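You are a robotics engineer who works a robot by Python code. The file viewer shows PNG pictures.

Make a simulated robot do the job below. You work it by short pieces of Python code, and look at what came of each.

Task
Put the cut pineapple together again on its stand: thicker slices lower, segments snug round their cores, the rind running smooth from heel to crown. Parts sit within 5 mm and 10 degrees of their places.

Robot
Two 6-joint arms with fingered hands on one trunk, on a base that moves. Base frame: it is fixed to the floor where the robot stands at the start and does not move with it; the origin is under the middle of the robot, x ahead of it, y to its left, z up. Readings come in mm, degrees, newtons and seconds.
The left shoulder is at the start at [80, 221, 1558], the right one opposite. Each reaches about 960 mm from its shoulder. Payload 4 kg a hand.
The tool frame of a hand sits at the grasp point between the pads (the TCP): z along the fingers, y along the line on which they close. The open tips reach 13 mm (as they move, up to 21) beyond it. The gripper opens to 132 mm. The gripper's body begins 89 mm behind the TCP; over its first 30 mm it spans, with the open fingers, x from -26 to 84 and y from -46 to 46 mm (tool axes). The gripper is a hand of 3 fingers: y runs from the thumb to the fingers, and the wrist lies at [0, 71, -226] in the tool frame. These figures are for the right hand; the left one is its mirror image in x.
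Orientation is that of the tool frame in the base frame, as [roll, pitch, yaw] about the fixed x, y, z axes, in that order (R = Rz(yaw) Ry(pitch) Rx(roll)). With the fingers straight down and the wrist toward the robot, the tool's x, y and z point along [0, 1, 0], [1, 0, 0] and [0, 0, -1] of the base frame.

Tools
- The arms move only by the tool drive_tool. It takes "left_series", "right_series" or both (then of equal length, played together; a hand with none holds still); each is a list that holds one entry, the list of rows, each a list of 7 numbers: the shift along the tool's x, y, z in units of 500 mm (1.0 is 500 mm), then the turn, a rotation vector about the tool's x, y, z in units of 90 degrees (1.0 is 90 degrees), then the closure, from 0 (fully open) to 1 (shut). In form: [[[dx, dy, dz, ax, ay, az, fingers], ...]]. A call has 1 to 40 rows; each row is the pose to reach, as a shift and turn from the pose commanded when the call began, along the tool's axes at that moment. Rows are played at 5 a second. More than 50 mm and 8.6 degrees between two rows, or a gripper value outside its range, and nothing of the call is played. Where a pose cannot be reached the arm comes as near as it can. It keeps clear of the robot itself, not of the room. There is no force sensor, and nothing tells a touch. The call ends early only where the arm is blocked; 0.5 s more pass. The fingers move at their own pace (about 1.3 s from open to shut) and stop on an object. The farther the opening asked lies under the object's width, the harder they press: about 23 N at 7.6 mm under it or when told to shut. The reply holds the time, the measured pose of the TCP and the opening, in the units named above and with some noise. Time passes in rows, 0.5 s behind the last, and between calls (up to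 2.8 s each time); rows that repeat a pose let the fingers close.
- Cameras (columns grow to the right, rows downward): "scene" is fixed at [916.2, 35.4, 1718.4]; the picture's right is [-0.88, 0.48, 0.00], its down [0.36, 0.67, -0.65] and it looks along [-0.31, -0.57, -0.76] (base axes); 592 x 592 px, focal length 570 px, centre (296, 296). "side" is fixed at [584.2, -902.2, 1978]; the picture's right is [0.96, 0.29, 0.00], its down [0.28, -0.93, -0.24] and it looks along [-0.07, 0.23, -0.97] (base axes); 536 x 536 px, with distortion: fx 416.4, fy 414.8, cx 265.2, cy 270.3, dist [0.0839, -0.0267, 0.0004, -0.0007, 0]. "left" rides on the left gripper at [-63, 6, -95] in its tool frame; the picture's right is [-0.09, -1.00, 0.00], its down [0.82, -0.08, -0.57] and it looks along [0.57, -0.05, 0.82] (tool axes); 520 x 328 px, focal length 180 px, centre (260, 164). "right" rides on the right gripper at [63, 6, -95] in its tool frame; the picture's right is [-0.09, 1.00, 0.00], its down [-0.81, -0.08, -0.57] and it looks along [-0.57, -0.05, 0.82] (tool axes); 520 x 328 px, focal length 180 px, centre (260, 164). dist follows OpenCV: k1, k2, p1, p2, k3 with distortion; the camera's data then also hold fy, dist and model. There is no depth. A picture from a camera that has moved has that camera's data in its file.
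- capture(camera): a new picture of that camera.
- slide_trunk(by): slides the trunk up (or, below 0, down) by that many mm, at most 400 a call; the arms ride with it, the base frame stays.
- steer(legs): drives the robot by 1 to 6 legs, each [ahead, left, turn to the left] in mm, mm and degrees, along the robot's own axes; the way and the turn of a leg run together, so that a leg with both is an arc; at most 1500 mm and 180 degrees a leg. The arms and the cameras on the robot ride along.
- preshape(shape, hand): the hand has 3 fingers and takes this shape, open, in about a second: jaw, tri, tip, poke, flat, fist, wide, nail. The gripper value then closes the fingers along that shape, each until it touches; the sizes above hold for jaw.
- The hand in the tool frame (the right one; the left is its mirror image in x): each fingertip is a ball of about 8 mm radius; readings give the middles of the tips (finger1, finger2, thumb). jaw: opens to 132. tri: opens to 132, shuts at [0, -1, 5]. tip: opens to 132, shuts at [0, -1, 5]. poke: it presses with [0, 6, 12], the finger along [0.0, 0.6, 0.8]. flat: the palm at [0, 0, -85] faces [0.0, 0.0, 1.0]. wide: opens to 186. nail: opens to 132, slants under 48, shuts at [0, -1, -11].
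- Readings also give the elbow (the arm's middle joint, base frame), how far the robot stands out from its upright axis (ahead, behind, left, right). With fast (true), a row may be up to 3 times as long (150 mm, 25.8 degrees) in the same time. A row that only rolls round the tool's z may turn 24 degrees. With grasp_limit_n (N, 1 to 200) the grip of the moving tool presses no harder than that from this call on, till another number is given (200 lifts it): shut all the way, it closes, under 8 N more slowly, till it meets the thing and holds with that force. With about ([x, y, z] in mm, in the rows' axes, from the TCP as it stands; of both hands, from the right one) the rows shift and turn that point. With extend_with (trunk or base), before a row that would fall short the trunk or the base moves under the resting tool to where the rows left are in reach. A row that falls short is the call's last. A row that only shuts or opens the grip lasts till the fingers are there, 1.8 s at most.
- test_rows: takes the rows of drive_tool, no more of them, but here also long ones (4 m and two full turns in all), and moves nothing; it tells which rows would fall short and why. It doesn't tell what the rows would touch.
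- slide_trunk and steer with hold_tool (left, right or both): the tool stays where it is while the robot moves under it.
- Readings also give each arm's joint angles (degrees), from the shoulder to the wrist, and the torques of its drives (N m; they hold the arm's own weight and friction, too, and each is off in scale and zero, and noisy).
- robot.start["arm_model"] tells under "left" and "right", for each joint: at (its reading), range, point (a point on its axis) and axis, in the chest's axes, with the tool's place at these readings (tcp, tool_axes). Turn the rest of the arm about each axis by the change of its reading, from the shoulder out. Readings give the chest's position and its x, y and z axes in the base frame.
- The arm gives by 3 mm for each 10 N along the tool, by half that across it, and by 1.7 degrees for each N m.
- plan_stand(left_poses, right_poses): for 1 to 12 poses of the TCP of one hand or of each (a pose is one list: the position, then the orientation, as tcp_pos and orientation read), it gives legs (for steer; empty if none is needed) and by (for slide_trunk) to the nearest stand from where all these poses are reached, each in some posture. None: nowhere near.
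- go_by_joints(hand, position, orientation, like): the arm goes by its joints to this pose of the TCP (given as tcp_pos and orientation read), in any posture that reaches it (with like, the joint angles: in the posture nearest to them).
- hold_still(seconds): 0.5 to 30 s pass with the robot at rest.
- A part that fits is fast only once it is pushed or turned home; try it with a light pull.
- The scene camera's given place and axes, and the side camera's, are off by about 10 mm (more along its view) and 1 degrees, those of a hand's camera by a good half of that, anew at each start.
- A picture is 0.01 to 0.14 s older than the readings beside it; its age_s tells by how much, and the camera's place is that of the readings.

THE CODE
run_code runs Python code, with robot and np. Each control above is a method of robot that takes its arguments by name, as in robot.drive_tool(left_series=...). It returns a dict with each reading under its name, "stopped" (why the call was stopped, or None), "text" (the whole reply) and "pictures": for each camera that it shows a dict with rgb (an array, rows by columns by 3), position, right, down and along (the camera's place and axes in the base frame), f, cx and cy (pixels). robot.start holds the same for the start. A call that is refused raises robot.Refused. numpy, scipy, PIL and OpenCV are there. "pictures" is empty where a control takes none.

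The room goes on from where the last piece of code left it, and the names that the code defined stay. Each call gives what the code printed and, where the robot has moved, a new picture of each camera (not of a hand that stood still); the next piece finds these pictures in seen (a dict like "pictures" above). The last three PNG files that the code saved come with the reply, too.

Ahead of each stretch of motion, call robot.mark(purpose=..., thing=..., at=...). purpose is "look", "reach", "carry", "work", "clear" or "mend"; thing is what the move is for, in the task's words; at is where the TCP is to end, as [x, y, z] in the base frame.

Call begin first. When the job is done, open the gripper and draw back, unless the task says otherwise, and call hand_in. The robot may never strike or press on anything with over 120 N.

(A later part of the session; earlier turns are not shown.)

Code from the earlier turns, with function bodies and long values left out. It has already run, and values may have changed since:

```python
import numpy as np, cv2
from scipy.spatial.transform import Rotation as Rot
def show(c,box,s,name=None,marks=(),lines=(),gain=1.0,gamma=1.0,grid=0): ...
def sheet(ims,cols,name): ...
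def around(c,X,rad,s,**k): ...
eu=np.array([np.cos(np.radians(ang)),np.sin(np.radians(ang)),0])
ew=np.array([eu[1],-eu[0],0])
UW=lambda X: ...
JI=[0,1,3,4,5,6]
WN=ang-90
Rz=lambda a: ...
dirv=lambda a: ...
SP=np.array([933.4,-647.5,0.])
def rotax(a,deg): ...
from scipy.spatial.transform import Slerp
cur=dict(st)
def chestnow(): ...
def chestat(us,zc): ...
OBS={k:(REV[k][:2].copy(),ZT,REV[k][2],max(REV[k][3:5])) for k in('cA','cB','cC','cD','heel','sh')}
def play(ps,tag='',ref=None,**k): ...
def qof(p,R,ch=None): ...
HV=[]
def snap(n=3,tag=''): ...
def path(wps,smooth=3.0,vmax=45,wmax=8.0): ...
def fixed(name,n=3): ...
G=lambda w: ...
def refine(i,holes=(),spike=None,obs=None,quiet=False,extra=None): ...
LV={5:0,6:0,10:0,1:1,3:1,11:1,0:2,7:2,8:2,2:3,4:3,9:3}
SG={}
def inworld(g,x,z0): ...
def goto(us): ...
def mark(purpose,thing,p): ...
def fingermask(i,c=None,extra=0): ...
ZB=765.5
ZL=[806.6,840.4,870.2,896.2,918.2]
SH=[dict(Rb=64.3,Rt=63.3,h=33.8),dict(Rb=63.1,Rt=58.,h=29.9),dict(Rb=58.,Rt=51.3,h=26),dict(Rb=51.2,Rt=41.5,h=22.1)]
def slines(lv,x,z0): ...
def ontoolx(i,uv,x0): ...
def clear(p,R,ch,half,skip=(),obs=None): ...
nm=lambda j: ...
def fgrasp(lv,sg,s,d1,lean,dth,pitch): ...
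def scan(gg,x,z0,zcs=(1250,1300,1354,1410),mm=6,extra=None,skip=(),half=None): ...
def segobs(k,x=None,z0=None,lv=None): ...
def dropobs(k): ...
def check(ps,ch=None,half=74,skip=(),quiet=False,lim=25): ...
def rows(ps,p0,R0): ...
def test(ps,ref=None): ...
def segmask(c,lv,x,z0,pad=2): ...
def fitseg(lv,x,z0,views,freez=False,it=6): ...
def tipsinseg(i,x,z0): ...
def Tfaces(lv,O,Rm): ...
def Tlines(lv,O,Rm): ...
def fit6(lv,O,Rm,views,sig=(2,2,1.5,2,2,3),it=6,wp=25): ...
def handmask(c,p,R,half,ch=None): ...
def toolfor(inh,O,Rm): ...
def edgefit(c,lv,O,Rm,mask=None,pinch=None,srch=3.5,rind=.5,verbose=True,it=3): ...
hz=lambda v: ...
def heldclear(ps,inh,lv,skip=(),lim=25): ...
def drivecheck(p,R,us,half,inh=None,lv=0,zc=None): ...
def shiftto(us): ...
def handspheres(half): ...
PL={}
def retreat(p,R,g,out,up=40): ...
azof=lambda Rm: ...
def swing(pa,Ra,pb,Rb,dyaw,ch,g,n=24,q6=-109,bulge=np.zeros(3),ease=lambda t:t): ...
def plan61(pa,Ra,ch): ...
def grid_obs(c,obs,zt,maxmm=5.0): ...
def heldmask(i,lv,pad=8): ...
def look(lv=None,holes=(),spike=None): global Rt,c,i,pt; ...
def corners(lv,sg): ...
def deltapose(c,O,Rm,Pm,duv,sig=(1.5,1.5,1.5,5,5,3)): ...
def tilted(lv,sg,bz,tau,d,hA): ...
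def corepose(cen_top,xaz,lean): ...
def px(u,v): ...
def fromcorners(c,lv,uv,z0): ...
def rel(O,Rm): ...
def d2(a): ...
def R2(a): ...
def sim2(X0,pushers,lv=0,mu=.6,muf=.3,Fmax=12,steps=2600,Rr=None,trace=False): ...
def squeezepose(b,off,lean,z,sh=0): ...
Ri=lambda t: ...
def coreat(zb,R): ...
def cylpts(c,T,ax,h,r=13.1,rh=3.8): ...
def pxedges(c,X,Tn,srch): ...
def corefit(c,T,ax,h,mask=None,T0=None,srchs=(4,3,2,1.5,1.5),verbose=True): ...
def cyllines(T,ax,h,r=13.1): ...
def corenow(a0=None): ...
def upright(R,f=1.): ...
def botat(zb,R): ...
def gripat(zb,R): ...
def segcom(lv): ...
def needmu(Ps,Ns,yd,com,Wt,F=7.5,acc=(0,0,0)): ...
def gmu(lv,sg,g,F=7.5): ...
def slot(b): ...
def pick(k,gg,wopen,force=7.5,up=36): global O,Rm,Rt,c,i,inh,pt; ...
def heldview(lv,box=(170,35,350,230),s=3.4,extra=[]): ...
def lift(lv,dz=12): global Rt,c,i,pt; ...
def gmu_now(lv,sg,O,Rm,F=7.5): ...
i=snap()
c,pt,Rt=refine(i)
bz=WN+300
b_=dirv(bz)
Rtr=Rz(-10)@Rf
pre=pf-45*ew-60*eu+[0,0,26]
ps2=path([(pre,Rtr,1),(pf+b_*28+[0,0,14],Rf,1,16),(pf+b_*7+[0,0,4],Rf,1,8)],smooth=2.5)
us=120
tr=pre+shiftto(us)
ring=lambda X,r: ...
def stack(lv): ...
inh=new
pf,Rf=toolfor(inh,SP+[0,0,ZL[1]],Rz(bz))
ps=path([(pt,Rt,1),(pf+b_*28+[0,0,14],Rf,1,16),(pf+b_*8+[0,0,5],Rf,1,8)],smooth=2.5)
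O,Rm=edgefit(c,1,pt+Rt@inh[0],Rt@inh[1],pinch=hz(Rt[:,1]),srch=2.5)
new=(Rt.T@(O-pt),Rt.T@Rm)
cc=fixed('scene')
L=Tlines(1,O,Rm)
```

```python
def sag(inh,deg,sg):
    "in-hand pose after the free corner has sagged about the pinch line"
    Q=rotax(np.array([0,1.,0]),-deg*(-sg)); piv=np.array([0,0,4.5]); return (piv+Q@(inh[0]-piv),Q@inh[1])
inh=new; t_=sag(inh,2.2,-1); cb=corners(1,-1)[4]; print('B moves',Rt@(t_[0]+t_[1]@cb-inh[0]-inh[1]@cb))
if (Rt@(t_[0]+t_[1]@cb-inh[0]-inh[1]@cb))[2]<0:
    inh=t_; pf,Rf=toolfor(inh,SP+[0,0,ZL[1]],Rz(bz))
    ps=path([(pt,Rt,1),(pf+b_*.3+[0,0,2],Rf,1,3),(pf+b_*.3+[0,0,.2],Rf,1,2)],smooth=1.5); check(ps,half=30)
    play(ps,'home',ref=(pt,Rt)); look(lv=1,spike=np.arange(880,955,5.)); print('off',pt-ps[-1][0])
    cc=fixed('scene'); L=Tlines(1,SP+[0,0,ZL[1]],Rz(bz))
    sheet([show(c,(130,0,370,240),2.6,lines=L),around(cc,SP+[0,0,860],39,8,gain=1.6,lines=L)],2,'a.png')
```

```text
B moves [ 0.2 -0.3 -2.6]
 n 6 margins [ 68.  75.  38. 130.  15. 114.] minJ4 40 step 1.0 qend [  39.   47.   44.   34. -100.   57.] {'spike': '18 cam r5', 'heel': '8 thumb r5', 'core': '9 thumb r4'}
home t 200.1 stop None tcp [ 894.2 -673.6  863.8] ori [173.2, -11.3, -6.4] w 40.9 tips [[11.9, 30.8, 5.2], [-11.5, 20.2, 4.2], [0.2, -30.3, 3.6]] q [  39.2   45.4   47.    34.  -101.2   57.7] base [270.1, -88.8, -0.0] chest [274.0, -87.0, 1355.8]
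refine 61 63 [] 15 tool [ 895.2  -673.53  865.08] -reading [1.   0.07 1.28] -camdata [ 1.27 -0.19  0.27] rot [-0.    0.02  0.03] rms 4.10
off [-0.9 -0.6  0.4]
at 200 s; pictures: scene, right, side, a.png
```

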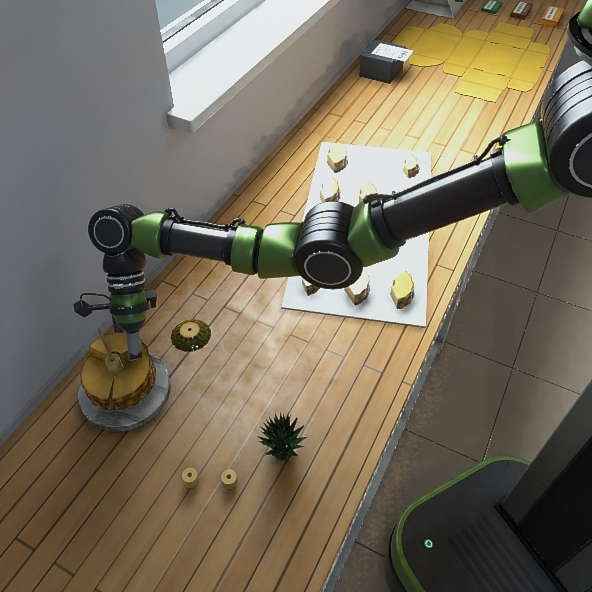

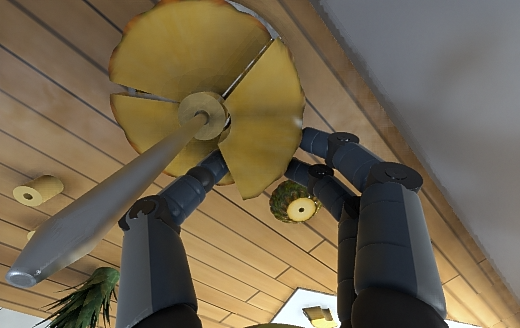

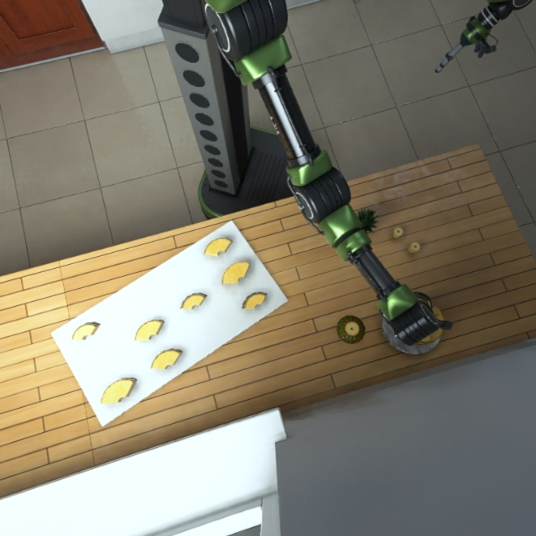

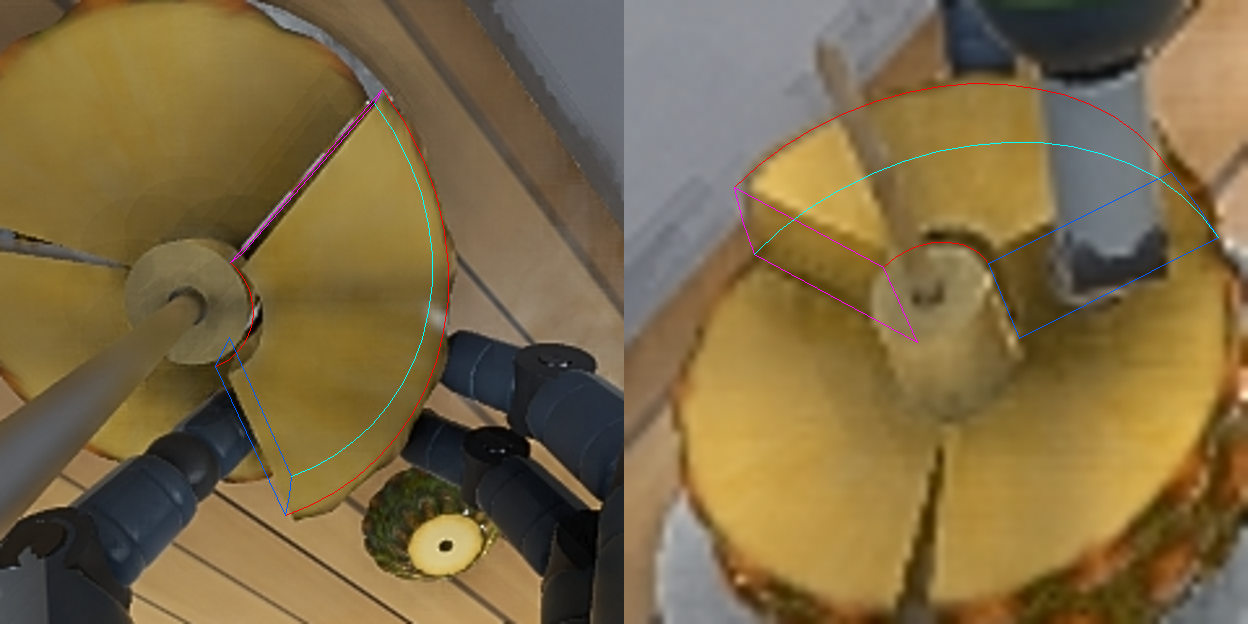

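```python
p1=pt-b_*1.1+[0,0,-.3]
play([(p1,Rt,1),(p1,Rt,1),(p1,Rt,G(64))],'set',ref=(pt,Rt)); look(spike=np.arange(880,955,5.))
O,Rm=edgefit(c,1,SP+[0,0,ZL[1]],Rz(bz),mask=fingermask(i),srch=2.5); print(rel(O,Rm)); PL[1,0]=(O,Rm)
cc=fixed('scene'); L=Tlines(1,O,Rm)
sheet([show(c,(130,0,370,240),2.6,lines=L),around(cc,SP+[0,0,860],39,8,gain=1.6,lines=L)],2,'a.png')
OBS.update(segobs('p0',np.r_[O[:2],azof(Rm)],ZL[1],1))
g1p=fgrasp(1,1,23,10,10,14,7); print(gmu(1,1,g1p)); print(scan(g1p,slot(60),ZL[1],zcs=(1355,),extra=np.array([0,0,25]))); print(scan(g1p,SG[1],ZB,zcs=(1355,)))
print(np.array(cur['right_joint angles'])[JI])
```

```text
set t 201.7 stop None tcp [ 895.2 -671.9  864.3] ori [173.2, -11.1, -6.2] w 63.9 tips [[12.1, 40.3, 4.2], [-12.5, 40.0, 4.5], [-0.5, -41.2, 3.9]] q [  39.1   45.3   47.    34.  -101.1   57.8] base [270.1, -88.7, -0.0] chest [274.0, -86.9, 1355.8]
refine 62 64 [] 15 tool [ 896.1  -671.53  864.41] -reading [0.9  0.37 0.11] -camdata [0.03 0.61 0.63] rot [ 0.07 -0.    0.16] rms 4.35
 edgefit O [ 930.2 -644.3  840.4] az -114.9 squeeze 0.0% n [40, 14, 37] rms [0.31, 0.23, 0.63]
[ -2.3  -0.3 301.4]
(0.427734375, [np.float64(9.7), np.float64(4.5), np.float64(14.0)])
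1355 R 675..725(13@725) wall 61 spike 14
1355 R -625..-125(39@-575) wall 347 spike 504 | 1355 L 50..175(16@100) wall 347 spike 504
[  39.1   45.3   47.    34.  -101.1   57.8]
at 202 s; pictures: scene, right, side, a.png
```

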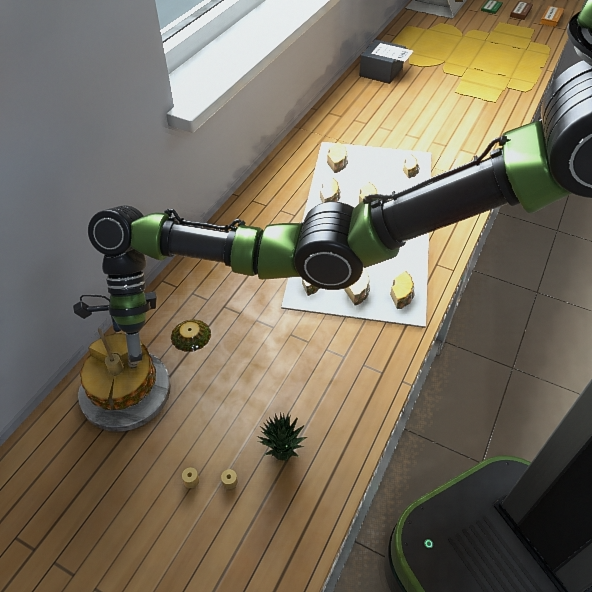

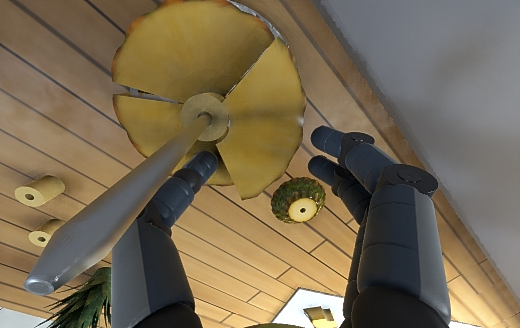

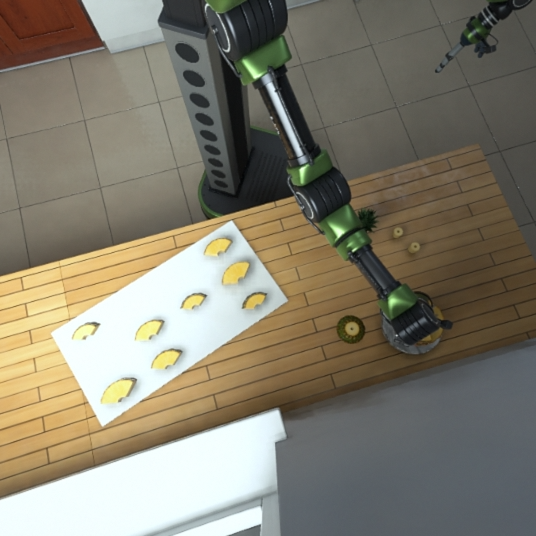

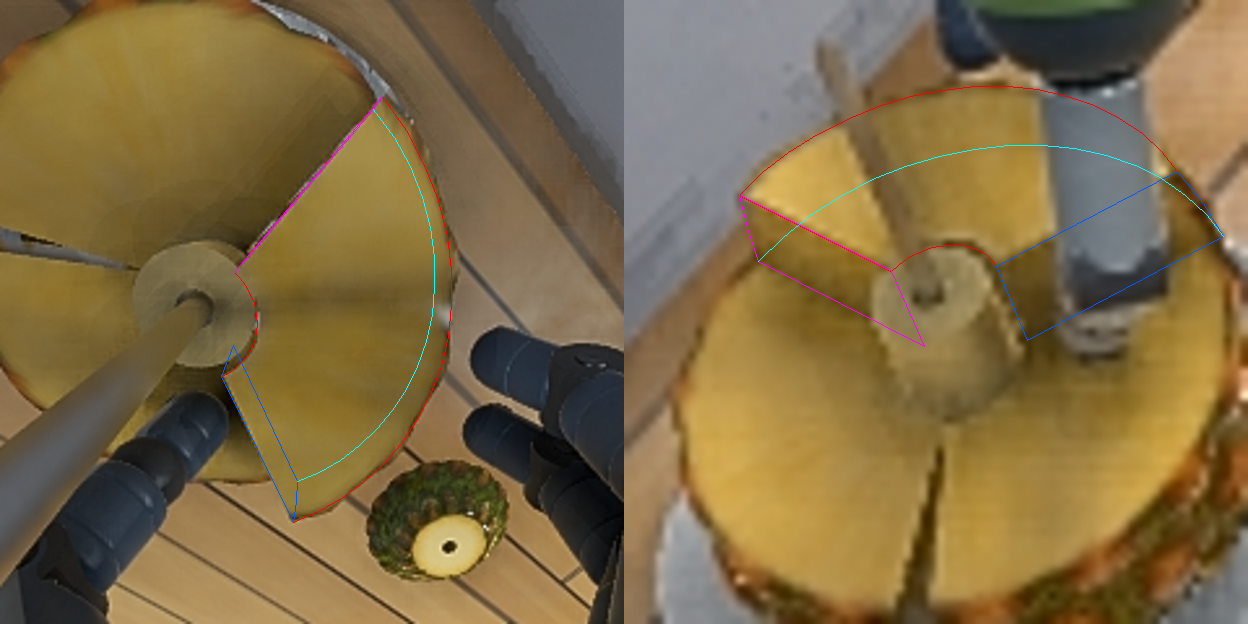

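```python
pg,Rg=inworld(g1p,SG[1],ZB); yaw=lambda R:np.degrees(np.arctan2(R[1,0],R[0,0])); ch=chestnow()
for us in(-150,-200):
    tr=pg+[0,0,75]+shiftto(us); print(us,tr,UW(tr),yaw(Rg),qof(tr,Rg).round(0))
    rt=retreat(pt,Rt,G(64),-eu*45-ew*15,up=38); pa=rt[-1][0]; print(pa,qof(pa,Rt).round(0))
    for bul in([0,0,0],-ew*40):
        w=swing(pa,Rt,tr,Rg,(yaw(Rg)-yaw(Rt))%360,ch,G(68),bulge=np.array(bul))
        ps=path(rt+w[1:],smooth=2); check(ps,half=42,lim=40); P=np.array([p[0] for p in ps]); print('   len',np.linalg.norm(np.diff(P,axis=0),axis=1).sum().round(),'z',P[:,2].min().round(),P[:,2].max().round())
    drivecheck(tr,Rg,us,43)
```

```text
-150 [ 615.8 -513.2  864.8] [227.2 197.2] -149.13180370810417 [  42.  -12.  127.   -1.  -81. -160.]
[ 843.6 -678.7  901.4] [  42.   39.   65.   35. -112.   62.]
  swing tilt 36
 n 37 margins [ 65.  54.  20. 127.   3.  12.] minJ4 45 step 9.0 qend [  42.  -12.  127.   -1.  -81. -160.] {'spike': '19 cam r0', 'heel': '10 thumb r0', 'core': '12 thumb r0', 'sp0': '4 finger r0'}
   len 468.0 z 865.0 908.0
  swing tilt 39
 n 37 margins [ 65.  54.  20. 126.   2.  12.] minJ4 46 step 8.0 qend [  42.  -12.  127.   -1.  -81. -160.] {'spike': '19 cam r0', 'heel': '10 thumb r0', 'core': '12 thumb r0', 'sp0': '4 finger r0'}
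   len 447.0 z 865.0 911.0
  drive {'s1': '54 thumb t1.00'}
-200 [ 657.4 -485.4  864.8] [277.2 197.2] -149.13180370810417 [  33.   -9.  125.   -6.  -82. -152.]
[ 843.6 -678.7  901.4] [  42.   39.   65.   35. -112.   62.]
  swing tilt 36
 n 37 margins [ 65.  57.  22. 127.   3.  20.] minJ4 45 step 8.0 qend [  32.   -9.  125.   -7.  -82. -152.] {'spike': '19 cam r0', 'crown': '37 finger r36', 'heel': '10 thumb r0', 'core': '12 thumb r0', 'sp0': '4 finger r0'}
   len 452.0 z 865.0 907.0
  swing tilt 39
 n 37 margins [ 65.  57.  22. 127.   2.  20.] minJ4 46 step 8.0 qend [  32.   -9.  125.   -7.  -82. -152.] {'spike': '19 cam r0', 'crown': '37 finger r36', 'heel': '10 thumb r0', 'core': '12 thumb r0', 'sp0': '4 finger r0'}
   len 437.0 z 865.0 911.0
  drive {'crown': '37 finger t0.00', 's1': '54 thumb t1.00'}
at 202 s; pictures: none, as the robot has not moved
```

```python
def approach(k,gg,wopen,up=24):
    "from the hover to just over the grasp; measures the segment there"
    global O,Rm
    pg,Rg=inworld(gg,SG[k],ZB)
    ps=path([(pt,Rt,G(wopen)),(pg+[0,0,up+16],Rg,G(wopen),25),(pg+[0,0,up],Rg,G(wopen),12)],smooth=2); check(ps,half=wopen/2+8.5)
    play(ps,'over',ref=(pt,Rt)); look(); print(' off',pt-ps[-1][0])
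    O,Rm=edgefit(c,LV[k],np.r_[SG[k][:2],ZB],Rz(SG[k][2]),mask=fingermask(i)); print(' was',SG[k]); SG[k]=np.array([O[0],O[1],azof(Rm)])
    return show(c,(170,20,350,215),3.4,lines=Tlines(LV[k],O,Rm),marks=list(pt+HV[i]['tips']@Rt.T))
def grip(k,gg,wopen,force=7.5):
    global c,pt,Rt,O,Rm,inh,i
    lv=LV[k]; pg,Rg=inworld(gg,SG[k],ZB)
    ps=path([(pt,Rt,G(wopen)),(pg+[0,0,12],Rg,G(wopen),12),(pg,Rg,G(wopen),8)],smooth=1.5)
    play(ps+[(pg,Rg,G(wopen)),(pg,Rg,1),(pg,Rg,1)],'grip',ref=(pt,Rt),grasp_limit_n=force); i=snap(); c,pt,Rt=refine(i); print(' off',pt-pg)
    O,Rm=edgefit(c,lv,np.r_[SG[k][:2],ZB],Rz(SG[k][2]),pinch=hz(Rt[:,1]),srch=2.5); print(' was',SG[k])
    inh=(Rt.T@(O-pt),Rt.T@Rm); dropobs('s%d'%k); sg=1 if (Rm.T@(pt+Rt@HV[i]['tips'][2]-O))[1]>0 else -1; print(' mu',gmu_now(lv,sg,O,Rm))
    return heldview(lv)
us=-170; tr=pg+[0,0,75]+shiftto(us)
w=swing(pa,Rt,tr,Rg,(yaw(Rg)-yaw(Rt))%360,ch,G(68),bulge=-ew*30); ps=path(rt+w[1:],smooth=2); check(ps,half=42,lim=40)
if test(ps,ref=(pt,Rt)):
    mark('reach','pineapple segment (second slice, second)',pg)
    play(ps,'swing',ref=(pt,Rt))
    if abs(cur['right_joint angles'][JI[5]]+157)<15:
        goto(us); look(); approach(1,g1p,68).save('a.png')
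```

```text
swing tilt 38
 n 37 margins [ 65.  55.  20. 127.   2.  16.] minJ4 46 step 8.0 qend [  38.  -11.  127.   -3.  -82. -156.] {'spike': '19 cam r0', 'heel': '10 thumb r0', 'core': '12 thumb r0', 'sp0': '4 finger r0'}
 test: every row is in reach | max step 24.6 mm 8.7 deg
swing t 210.3 stop None tcp [ 632.9 -500.3  862.8] ori [172.9, 9.9, -149.4] w 67.8 tips [[12.0, 42.1, 4.5], [-12.3, 42.5, 5.2], [-0.1, -43.1, 3.6]] q [  38.1  -11.6  127.1   -3.6  -81.3 -156.3] base [270.1, -88.7, -0.0] chest [272.6, -84.9, 1354.3]
steer t 213.1 stop None tcp [ 392.  -660.2  863. ] ori [173.0, 9.9, -149.0] w 67.8 tips [[12.0, 42.1, 4.5], [-12.3, 42.5, 5.2], [-0.1, -43.1, 3.6]] q [  38.1  -11.5  127.1   -3.6  -81.3 -156.3] base [26.1, -249.6, 0.1] chest [27.2, -247.1, 1355.8]
refine 63 133 [] 0 tool [ 392.15 -661.32  863.39] -reading [ 0.15 -1.12  0.39] -camdata [0.72 0.61 0.57] rot [ 0.03  0.04 -0.  ] rms 0.88
 n 5 margins [ 69.  54.  22. 160.  35.  16.] minJ4 119 step 3.0 qend [  38.  -12.  119.   -4.  -73. -156.] {'s1': '10 thumb r4'}
over t 214.6 stop None tcp [ 391.1 -662.8  813.7] ori [172.9, 9.9, -149.2] w 67.8 tips [[12.0, 42.1, 4.5], [-12.3, 42.5, 5.2], [-0.1, -43.1, 3.6]] q [  38.4  -13.3  120.    -3.5  -72.5 -156.1] base [26.2, -249.5, 0.1] chest [27.0, -246.5, 1355.1]
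refine 64 112 [] 0 tool [ 391.93 -663.52  813.65] -reading [ 0.83 -0.72 -0.05] -camdata [ 1.57  0.72 -0.3 ] rot [ 0.02 -0.05 -0.05] rms 1.05
 off [-0.5  0.2 -0.2]
 edgefit O [ 429.9 -674.2  765.5] az 144.1 squeeze 0.0% n [40, 14, 37] rms [0.2, 0.46, 0.72]
 was [ 428.5 -674.6  144.1]
at 215 s; pictures: scene, right, left, side, a.png
```

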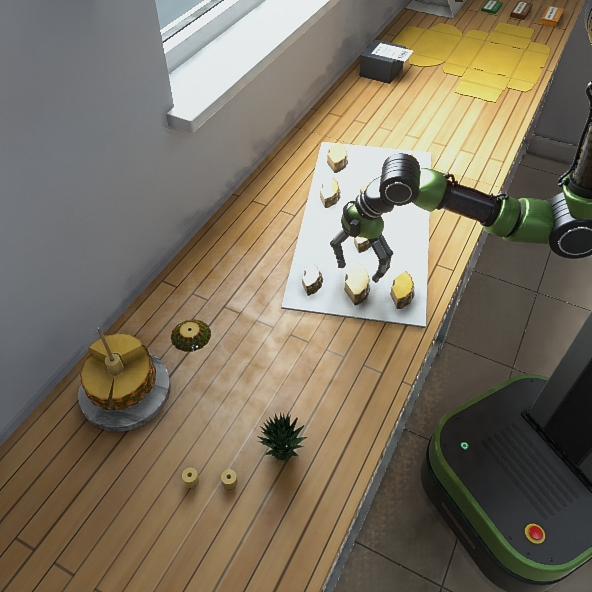

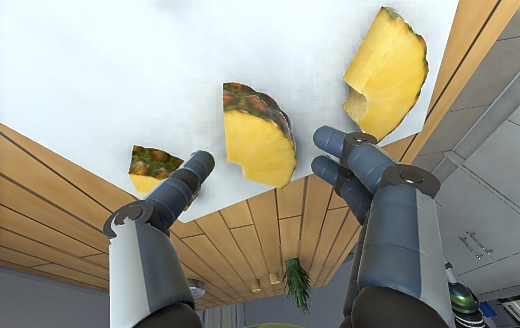

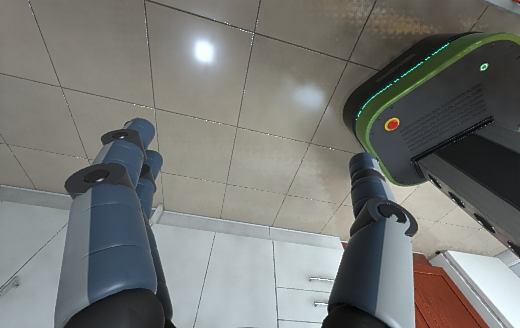

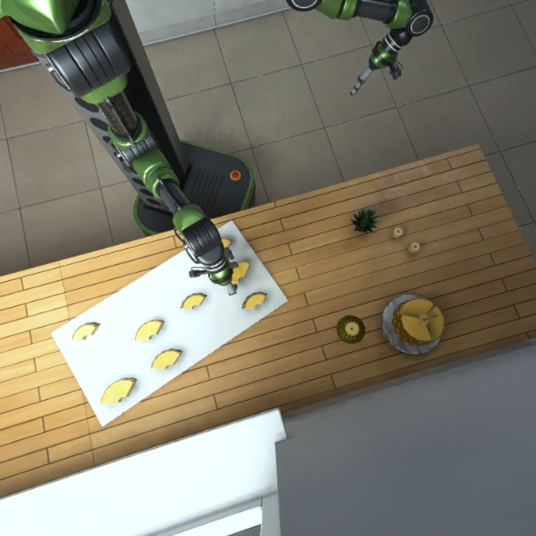

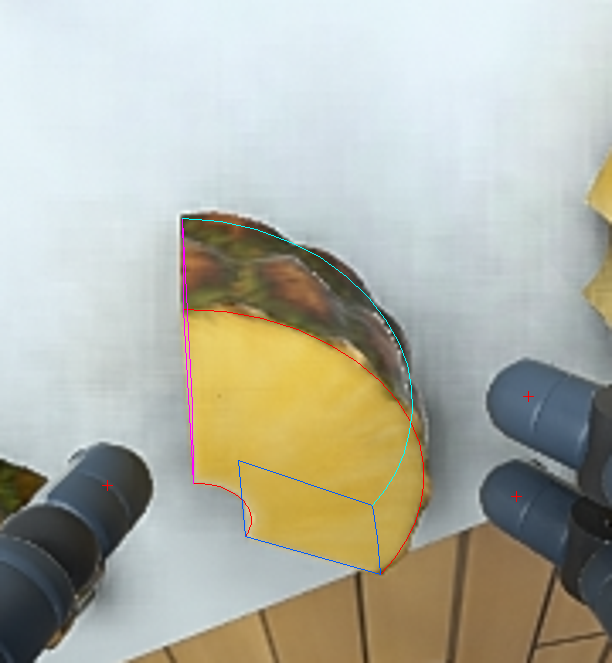

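```python
im1=grip(1,g1p,68)
bz=WN+60.5; b_=dirv(bz); pf,Rf=toolfor(inh,SP+[0,0,ZL[1]],Rz(bz)); mark('carry','pineapple segment (second slice, second)',pf)
im2=lift(1); sheet([im1,im2],2,'a.png')
print(pf,yaw(Rf))
for us in(680,700,720):
    print(us,end=''); check([(pf+b_*20+[0,0,15],Rf),(pf,Rf)],chestat(us,1355),half=30,lim=45)
```

```text
grip t 217.2 stop None tcp [ 392.8 -663.3  790.7] ori [173.0, 10.0, -148.9] w 49.6 tips [[12.6, 25.5, 4.8], [-11.5, 35.1, 4.9], [0.4, -35.4, 4.8]] q [  38.2  -13.8  116.4   -3.7  -68.5 -155.6] base [26.1, -249.5, 0.1] chest [27.0, -246.5, 1355.1]
refine 65 110 [] 0 tool [ 393.22 -662.85  790.21] -reading [ 0.42  0.45 -0.49] -camdata [-0.6  -0.4   0.23] rot [ 0.07 -0.08  0.11] rms 1.11
 off [-0.5  0.5  0.4]
 edgefit O [ 431.5 -675.2  765.5] az 144.1 squeeze -1.5% n [40, 14, 37] rms [0.32, 0.29, 0.6]
 was [ 429.9 -674.2  144.1]
 mu ((0.45703125, [np.float64(10.2), np.float64(5.0), np.float64(14.2)]), array([[ 66.9,  13.4,  20.9],
       [ 66.4, -12. ,  26.1],
       [  6.1,  25. ,  15.7]]))
lift t 218.4 stop None tcp [ 393.5 -663.5  802.1] ori [173.1, 9.9, -149.1] w 45.7 tips [[12.8, 25.3, 5.3], [-12.3, 32.3, 5.6], [-0.1, -32.9, 4.3]] q [  38.2  -13.4  118.2   -3.7  -70.5 -155.8] base [26.1, -249.5, 0.1] chest [27.1, -246.6, 1355.1]
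refine 66 117 [] 0 tool [ 393.87 -663.81  802.22] -reading [ 0.37 -0.31  0.12] -camdata [1.2  0.57 1.29] rot [-0.02  0.01  0.02] rms 1.03
[ 969.  -630.9  865.1] 71.05994477439877
680 n 2 margins [ 36.  75.  40. 132.  10. 119.] minJ4 42 step 2.0 qend [  71.   48.   42.  -32. -103.  -53.] {'spike': '14 thumb r1', 'heel': '9 thumb r1', 'core': '4 thumb r1', 'sp0': '26 thumb r1'}
700 n 2 margins [ 34.  74.  37. 132.  12. 118.] minJ4 39 step 2.0 qend [  73.   49.   39.  -32. -100.  -54.] {'spike': '14 thumb r1', 'heel': '9 thumb r1', 'core': '4 thumb r1', 'sp0': '26 thumb r1'}
720 n 2 margins [ 32.  72.  33. 131.  15. 118.] minJ4 35 step 3.0 qend [ 75.  51.  35. -33. -98. -54.] {'spike': '14 thumb r1', 'heel': '9 thumb r1', 'core': '4 thumb r1', 'sp0': '26 thumb r1'}
at 218 s; pictures: scene, right, side, a.png
```

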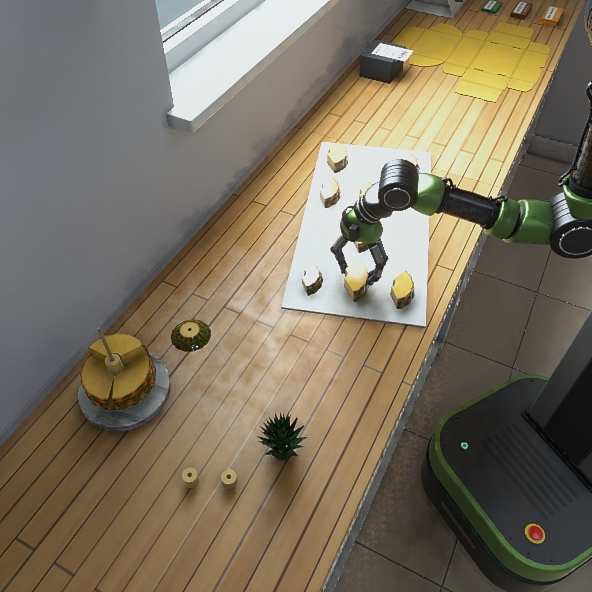

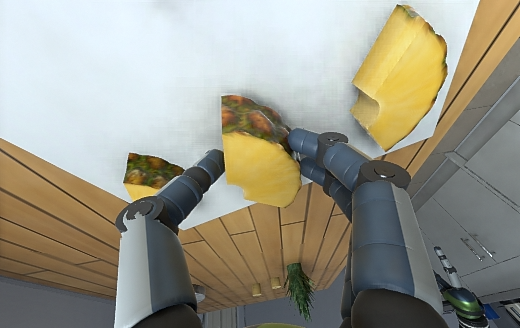

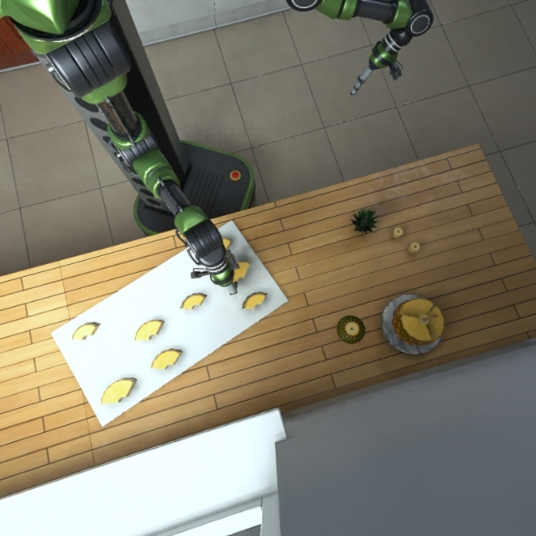

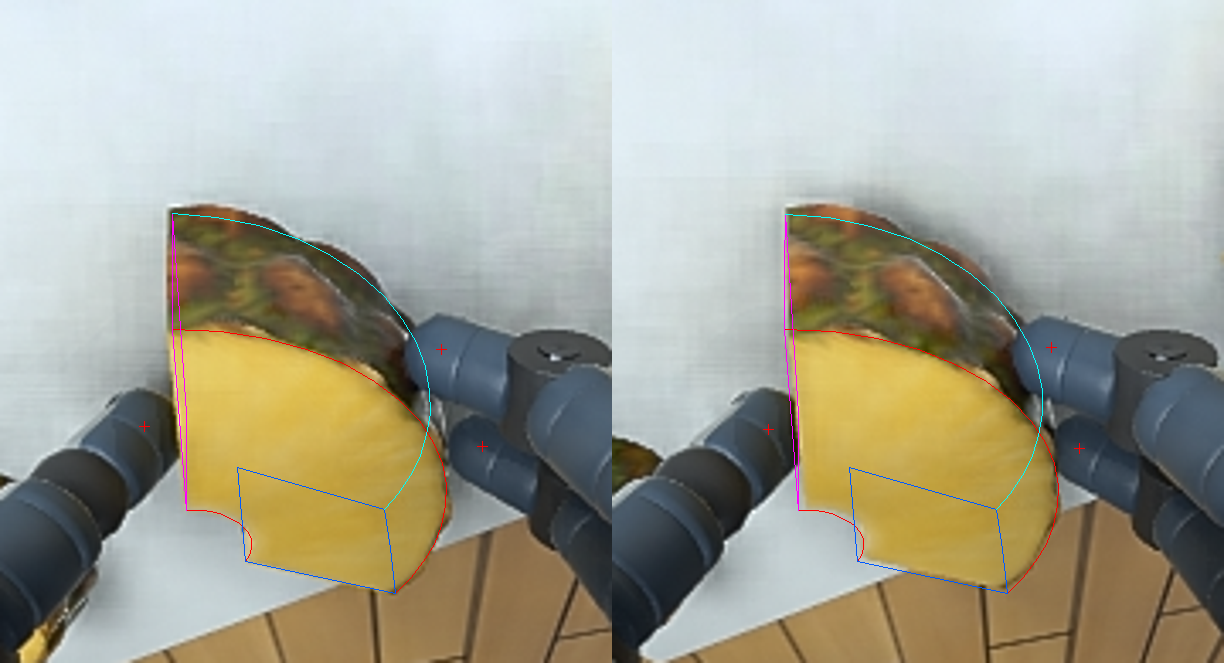

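```python
us=700
for dy,dw,du in((0,130,20),(20,130,20),(30,130,20),(40,140,20),(30,130,60)):
    Rtr=Rz(dy)@Rf; pre=pf-ew*dw+eu*du+[0,0,22]; tr=pre+shiftto(us); print(dy,dw,du,tr,UW(pre))
    sl_=Slerp([0,1],Rot.from_matrix([Rt,Rtr]))
    ps=path([(pt,Rt,1),(pt+[0,0,36],Rt,1,16),(pt+(tr-pt)*[.3,.3,.8],Ri(.3),1,30),(tr,Rtr,1,30)],smooth=3.5,wmax=6.5); check(ps,half=30,lim=30); heldclear(ps,inh,1,lim=15); drivecheck(tr,Rtr,us,30,inh,1)
```

```text
0 130 20 [ 183.  -992.7  887.1] [475.6 361.1]
 n 28 margins [ 32.  54.  23. 126.  -3.  16.] minJ4 87 step 4.0 qend [  75.   24.   87.  -37. -118.  -69.] {'table': '28 thumb r0'}
  held {'table': '15 r0'}
  drive {'heel': '47 finger t0.90', 'sp0': '57 finger t0.85'}
  held {'heel': '22 r19', 'sp0': '39 r18'}
20 130 20 [ 183.  -992.7  887.1] [475.6 361.1]
 n 25 margins [ 31.  54.  23. 128.   7.  16.] minJ4 91 step 4.0 qend [  76.   21.   91.  -36. -108.  -87.] {'table': '28 thumb r0'}
  held {'table': '15 r0'}
  drive {'heel': '49 finger t0.90'}
  held {'heel': '22 r19', 'core': '45 r19', 'sp0': '30 r18'}
30 130 20 [ 183.  -992.7  887.1] [475.6 361.1]
 n 23 margins [ 30.  54.  23. 130.  13.  16.] minJ4 93 step 4.0 qend [  77.   20.   93.  -34. -102.  -95.] {'table': '28 thumb r0'}
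  held {'table': '15 r0'}
  drive {'heel': '51 finger t0.90'}
  held {'heel': '22 r18', 'core': '44 r19', 'sp0': '33 r18'}
40 140 20 [ 177.4 -984.4  887.1] [475.6 351.1]
 n 22 margins [ 29.  54.  23. 133.  17.  16.] minJ4 97 step 4.0 qend [  78.   17.   97.  -31.  -98. -105.] {'table': '28 thumb r0'}
  held {'table': '15 r0'}
  drive {}
  held {'heel': '22 r18', 'sp0': '39 r17'}
30 130 60 [ 216.2 -970.5  887.1] [515.6 361.1]
 n 23 margins [ 35.  54.  23. 129.  10.  16.] minJ4 96 step 4.0 qend [  72.   18.   96.  -35. -105.  -92.] {'table': '28 thumb r0'}
  held {'table': '15 r0'}
  drive {'heel': '51 finger t0.85'}
  held {'heel': '22 r18', 'core': '44 r18', 'sp0': '32 r17'}
at 218 s; pictures: none, as the robot has not moved
```

```python
Rtr=Rz(20)@Rf; pre=pf-ew*135+eu*30+[0,0,28]; tr=pre+shiftto(us); sl_=Slerp([0,1],Rot.from_matrix([Rt,Rtr]))
ps=path([(pt,Rt,1),(pt+[0,0,36],Rt,1,16),(pt+(tr-pt)*[.3,.3,.8],Ri(.3),1,30),(tr,Rtr,1,30)],smooth=3.5,wmax=6.5)
def heldfit(lv,srch=2.5):
    O,Rm=edgefit(c,lv,pt+Rt@inh[0],Rt@inh[1],pinch=hz(Rt[:,1]),srch=srch); new=(Rt.T@(O-pt),Rt.T@Rm)
    print(' moved',(new[0]-inh[0]).round(2),'turn %.2f'%np.degrees(Rot.from_matrix(new[1].T@inh[1]).magnitude())); return new
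if test(ps,ref=(pt,Rt)):
    play(ps,'carry',ref=(pt,Rt)); goto(us); look(lv=1,spike=np.arange(880,955,5.)); new=heldfit(1)
    heldview(1,(20,0,420,328),2.6,stack(1)).save('a.png')
    ps=path([(pt,Rt,1),(pf+b_*55-ew*25+[0,0,22],Rz(4)@Rf,1,22),(pf+b_*28+[0,0,12],Rf,1,14),(pf+b_*8+[0,0,4.5],Rf,1,8)],smooth=2.5); check(ps,half=30,lim=45); heldclear(ps,inh,1)
```

```text
test: every row is in reach | max step 20.8 mm 6.3 deg
carry t 224.5 stop None tcp [ 187.7 -981.1  891.3] ori [173.0, 9.5, 91.1] w 45.4 tips [[12.8, 25.3, 5.3], [-12.3, 32.3, 5.6], [-0.1, -32.9, 4.3]] q [  75.9   19.5   95.   -36.5 -109.6  -87.9] base [26.1, -249.5, 0.1] chest [26.9, -249.3, 1355.0]
steer t 229.8 stop None tcp [ 912.9 -490.2  890.5] ori [173.0, 9.4, 90.9] w 45.3 tips [[12.8, 25.3, 5.3], [-12.3, 32.3, 5.6], [-0.1, -32.9, 4.3]] q [  75.9   19.4   95.1  -36.5 -109.6  -87.9] base [753.9, 241.3, 0.4] chest [755.9, 242.0, 1354.7]
refine 67 87 [] 15 tool [ 912.89 -490.7   891.02] -reading [-0.01 -0.5   0.52] -camdata [-0.6   0.72 -0.22] rot [-0.01  0.02 -0.  ] rms 0.48
 edgefit O [ 883.7 -517.1  866.1] az 26.1 squeeze 5.5% n [40, 14, 37] rms [0.4, 0.72, 0.88]
 moved [0.4 0.7 0. ] turn 2.05
 n 15 margins [ 32.  71.  31. 127.   5.  85.] minJ4 33 step 8.0 qend [ 73.  52.  34. -32. -99. -52.] {'spike': '18 thumb r14', 'heel': '13 thumb r14', 'core': '8 thumb r14', 'sp0': '30 thumb r14'}
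  held {'spike': '16 r14', 'heel': '4 r14', 'core': '6 r14', 'sp0': '7 r14'}
at 230 s; pictures: scene, right, left, side, a.png
```

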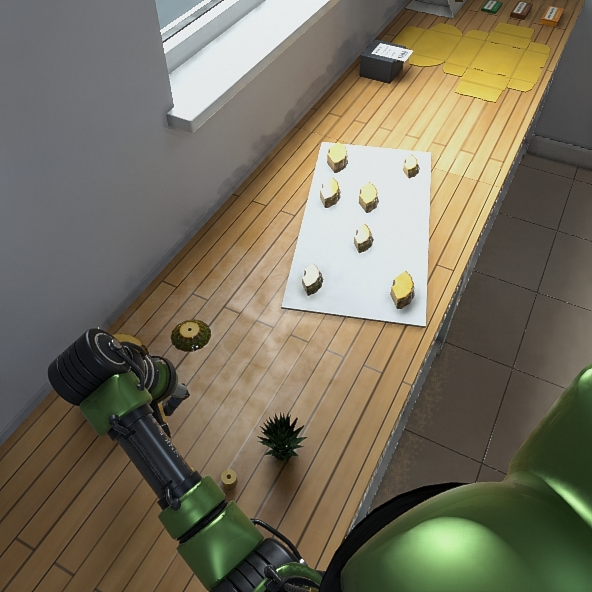

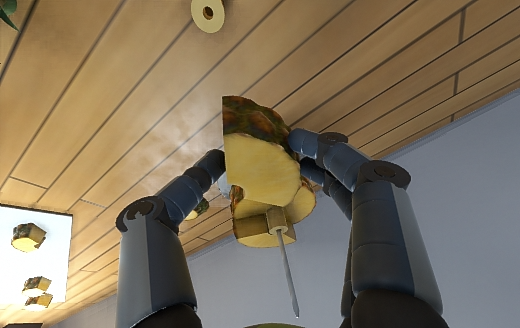

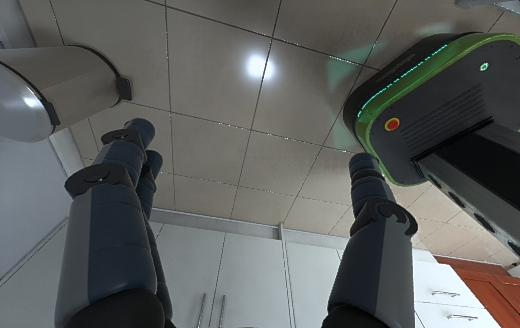

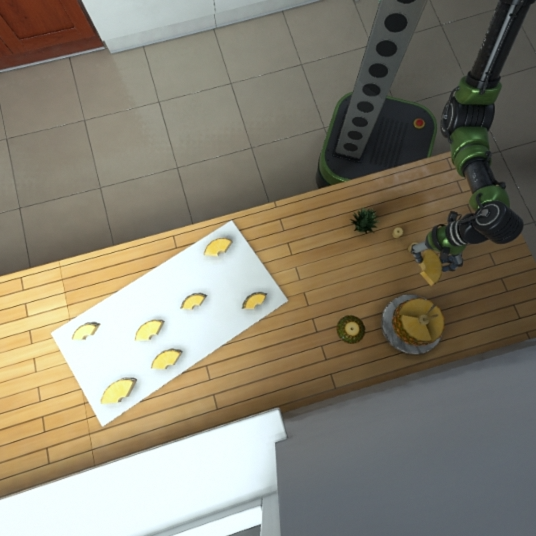

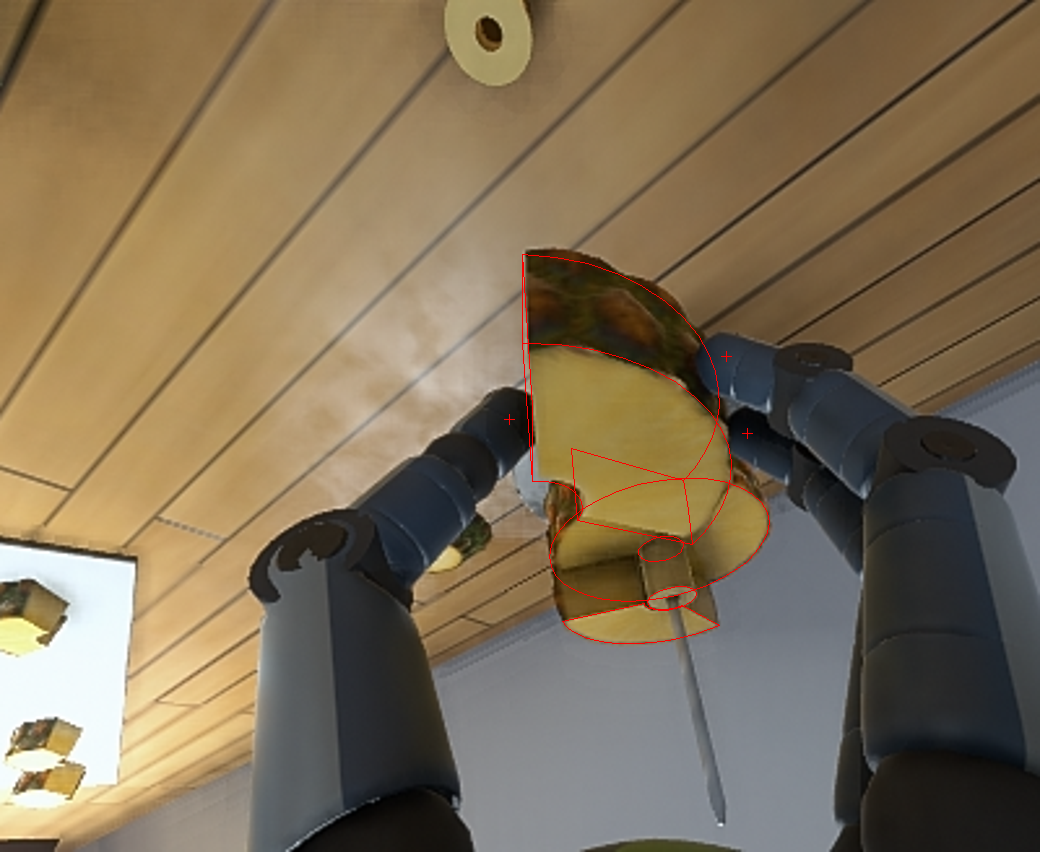

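```python
inh0=inh; cb=corners(1,1)[4]
for dg in(1.5,2.3,3):
    inh=sag(inh0,dg,1); print(dg,'B moves',Rt@(inh[0]+inh[1]@cb-inh0[0]-inh0[1]@cb)); heldfit(1)
inh=sag(inh0,2.3,1); new=heldfit(1)
inh=((inh[0]+new[0])/2,Slerp([0,1],Rot.from_matrix([inh[1],new[1]]))(.5).as_matrix())
im0=heldview(1,(190,70,340,230),4)
pf,Rf=toolfor(inh,SP+[-.6,.6,ZL[1]],Rz(bz))
ps=path([(pt,Rt,1),(pf+b_*55-ew*25+[0,0,22],Rz(4)@Rf,1,22),(pf+b_*28+[0,0,12],Rf,1,14),(pf+b_*8+[0,0,4.5],Rf,1,8)],smooth=2.5); Q=check(ps,half=30,lim=45)
if test(ps,ref=(pt,Rt)):
    play(ps,'near',ref=(pt,Rt)); look(lv=1,spike=np.arange(880,955,5.)); print('off',pt-ps[-1][0]); new=heldfit(1)
    cc=fixed('scene'); cs=fixed('side'); L=Tlines(1,pt+Rt@inh[0],Rt@inh[1])
    sheet([im0,heldview(1,(170,70,350,260),3.4,stack(1))],2,'a.png')
    sheet([around(cs,SP+[0,0,860],30,10,gain=1.6,lines=L[:1]+stack(1)[3:]),around(cc,SP+[0,0,860],42,7,gain=1.6,lines=L)],2,'b.png')
```

```text
1.5 B moves [ 0.2 -0.2 -1.5]
 edgefit O [ 883.3 -516.3  865.5] az 24.3 squeeze 3.6% n [40, 14, 37] rms [0.25, 0.46, 0.73]
 moved [ 0.7  0.2 -0.1] turn 0.10
2.3 B moves [ 0.3 -0.2 -2.4]
 edgefit O [ 883.1 -516.   865.1] az 23.6 squeeze 2.7% n [40, 14, 37] rms [0.27, 0.39, 0.61]
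 moved [ 0.8  0.  -0.2] turn 0.74
3 B moves [ 0.4 -0.3 -3.1]
 edgefit O [ 883.  -516.   864.9] az 23.0 squeeze 1.7% n [40, 14, 37] rms [0.31, 0.34, 0.59]
 moved [ 0.6 -0.1 -0.2] turn 1.36
 edgefit O [ 883.1 -516.   865.1] az 23.6 squeeze 2.7% n [40, 14, 37] rms [0.27, 0.39, 0.61]
 moved [ 0.8  0.  -0.2] turn 0.74
 n 14 margins [ 32.  74.  37. 127.   5.  85.] minJ4 39 step 8.0 qend [  72.   50.   39.  -33. -100.  -52.] {'spike': '18 thumb r13', 'heel': '13 thumb r13', 'core': '8 thumb r13', 'sp0': '30 thumb r13'}
 test: every row is in reach | max step 22.0 mm 2.3 deg
near t 233.2 stop None tcp [ 977.3 -630.1  867.8] ori [173.0, 12.3, 71.1] w 45.3 tips [[12.8, 25.3, 5.3], [-12.3, 32.3, 5.6], [-0.1, -32.9, 4.3]] q [  72.4   48.5   41.7  -33.5 -100.5  -52.9] base [753.9, 241.3, 0.4] chest [755.2, 241.3, 1355.4]
refine 68 28 [] 13 tool [ 976.08 -630.19  868.31] -reading [-1.22 -0.09  0.51] -camdata [ 0.05 -0.6   0.1 ] rot [-0.1  -0.08  0.08] rms 0.59
off [-0.1 -0.5 -1.3]
 edgefit O [ 939.2 -645.9  843.8] az 4.3 squeeze 2.6% n [40, 14, 37] rms [0.1, 0.1, 0.55]
 moved [-0.3  0.5  0.1] turn 0.27
at 233 s; pictures: scene, right, side, a.png, b.png
```

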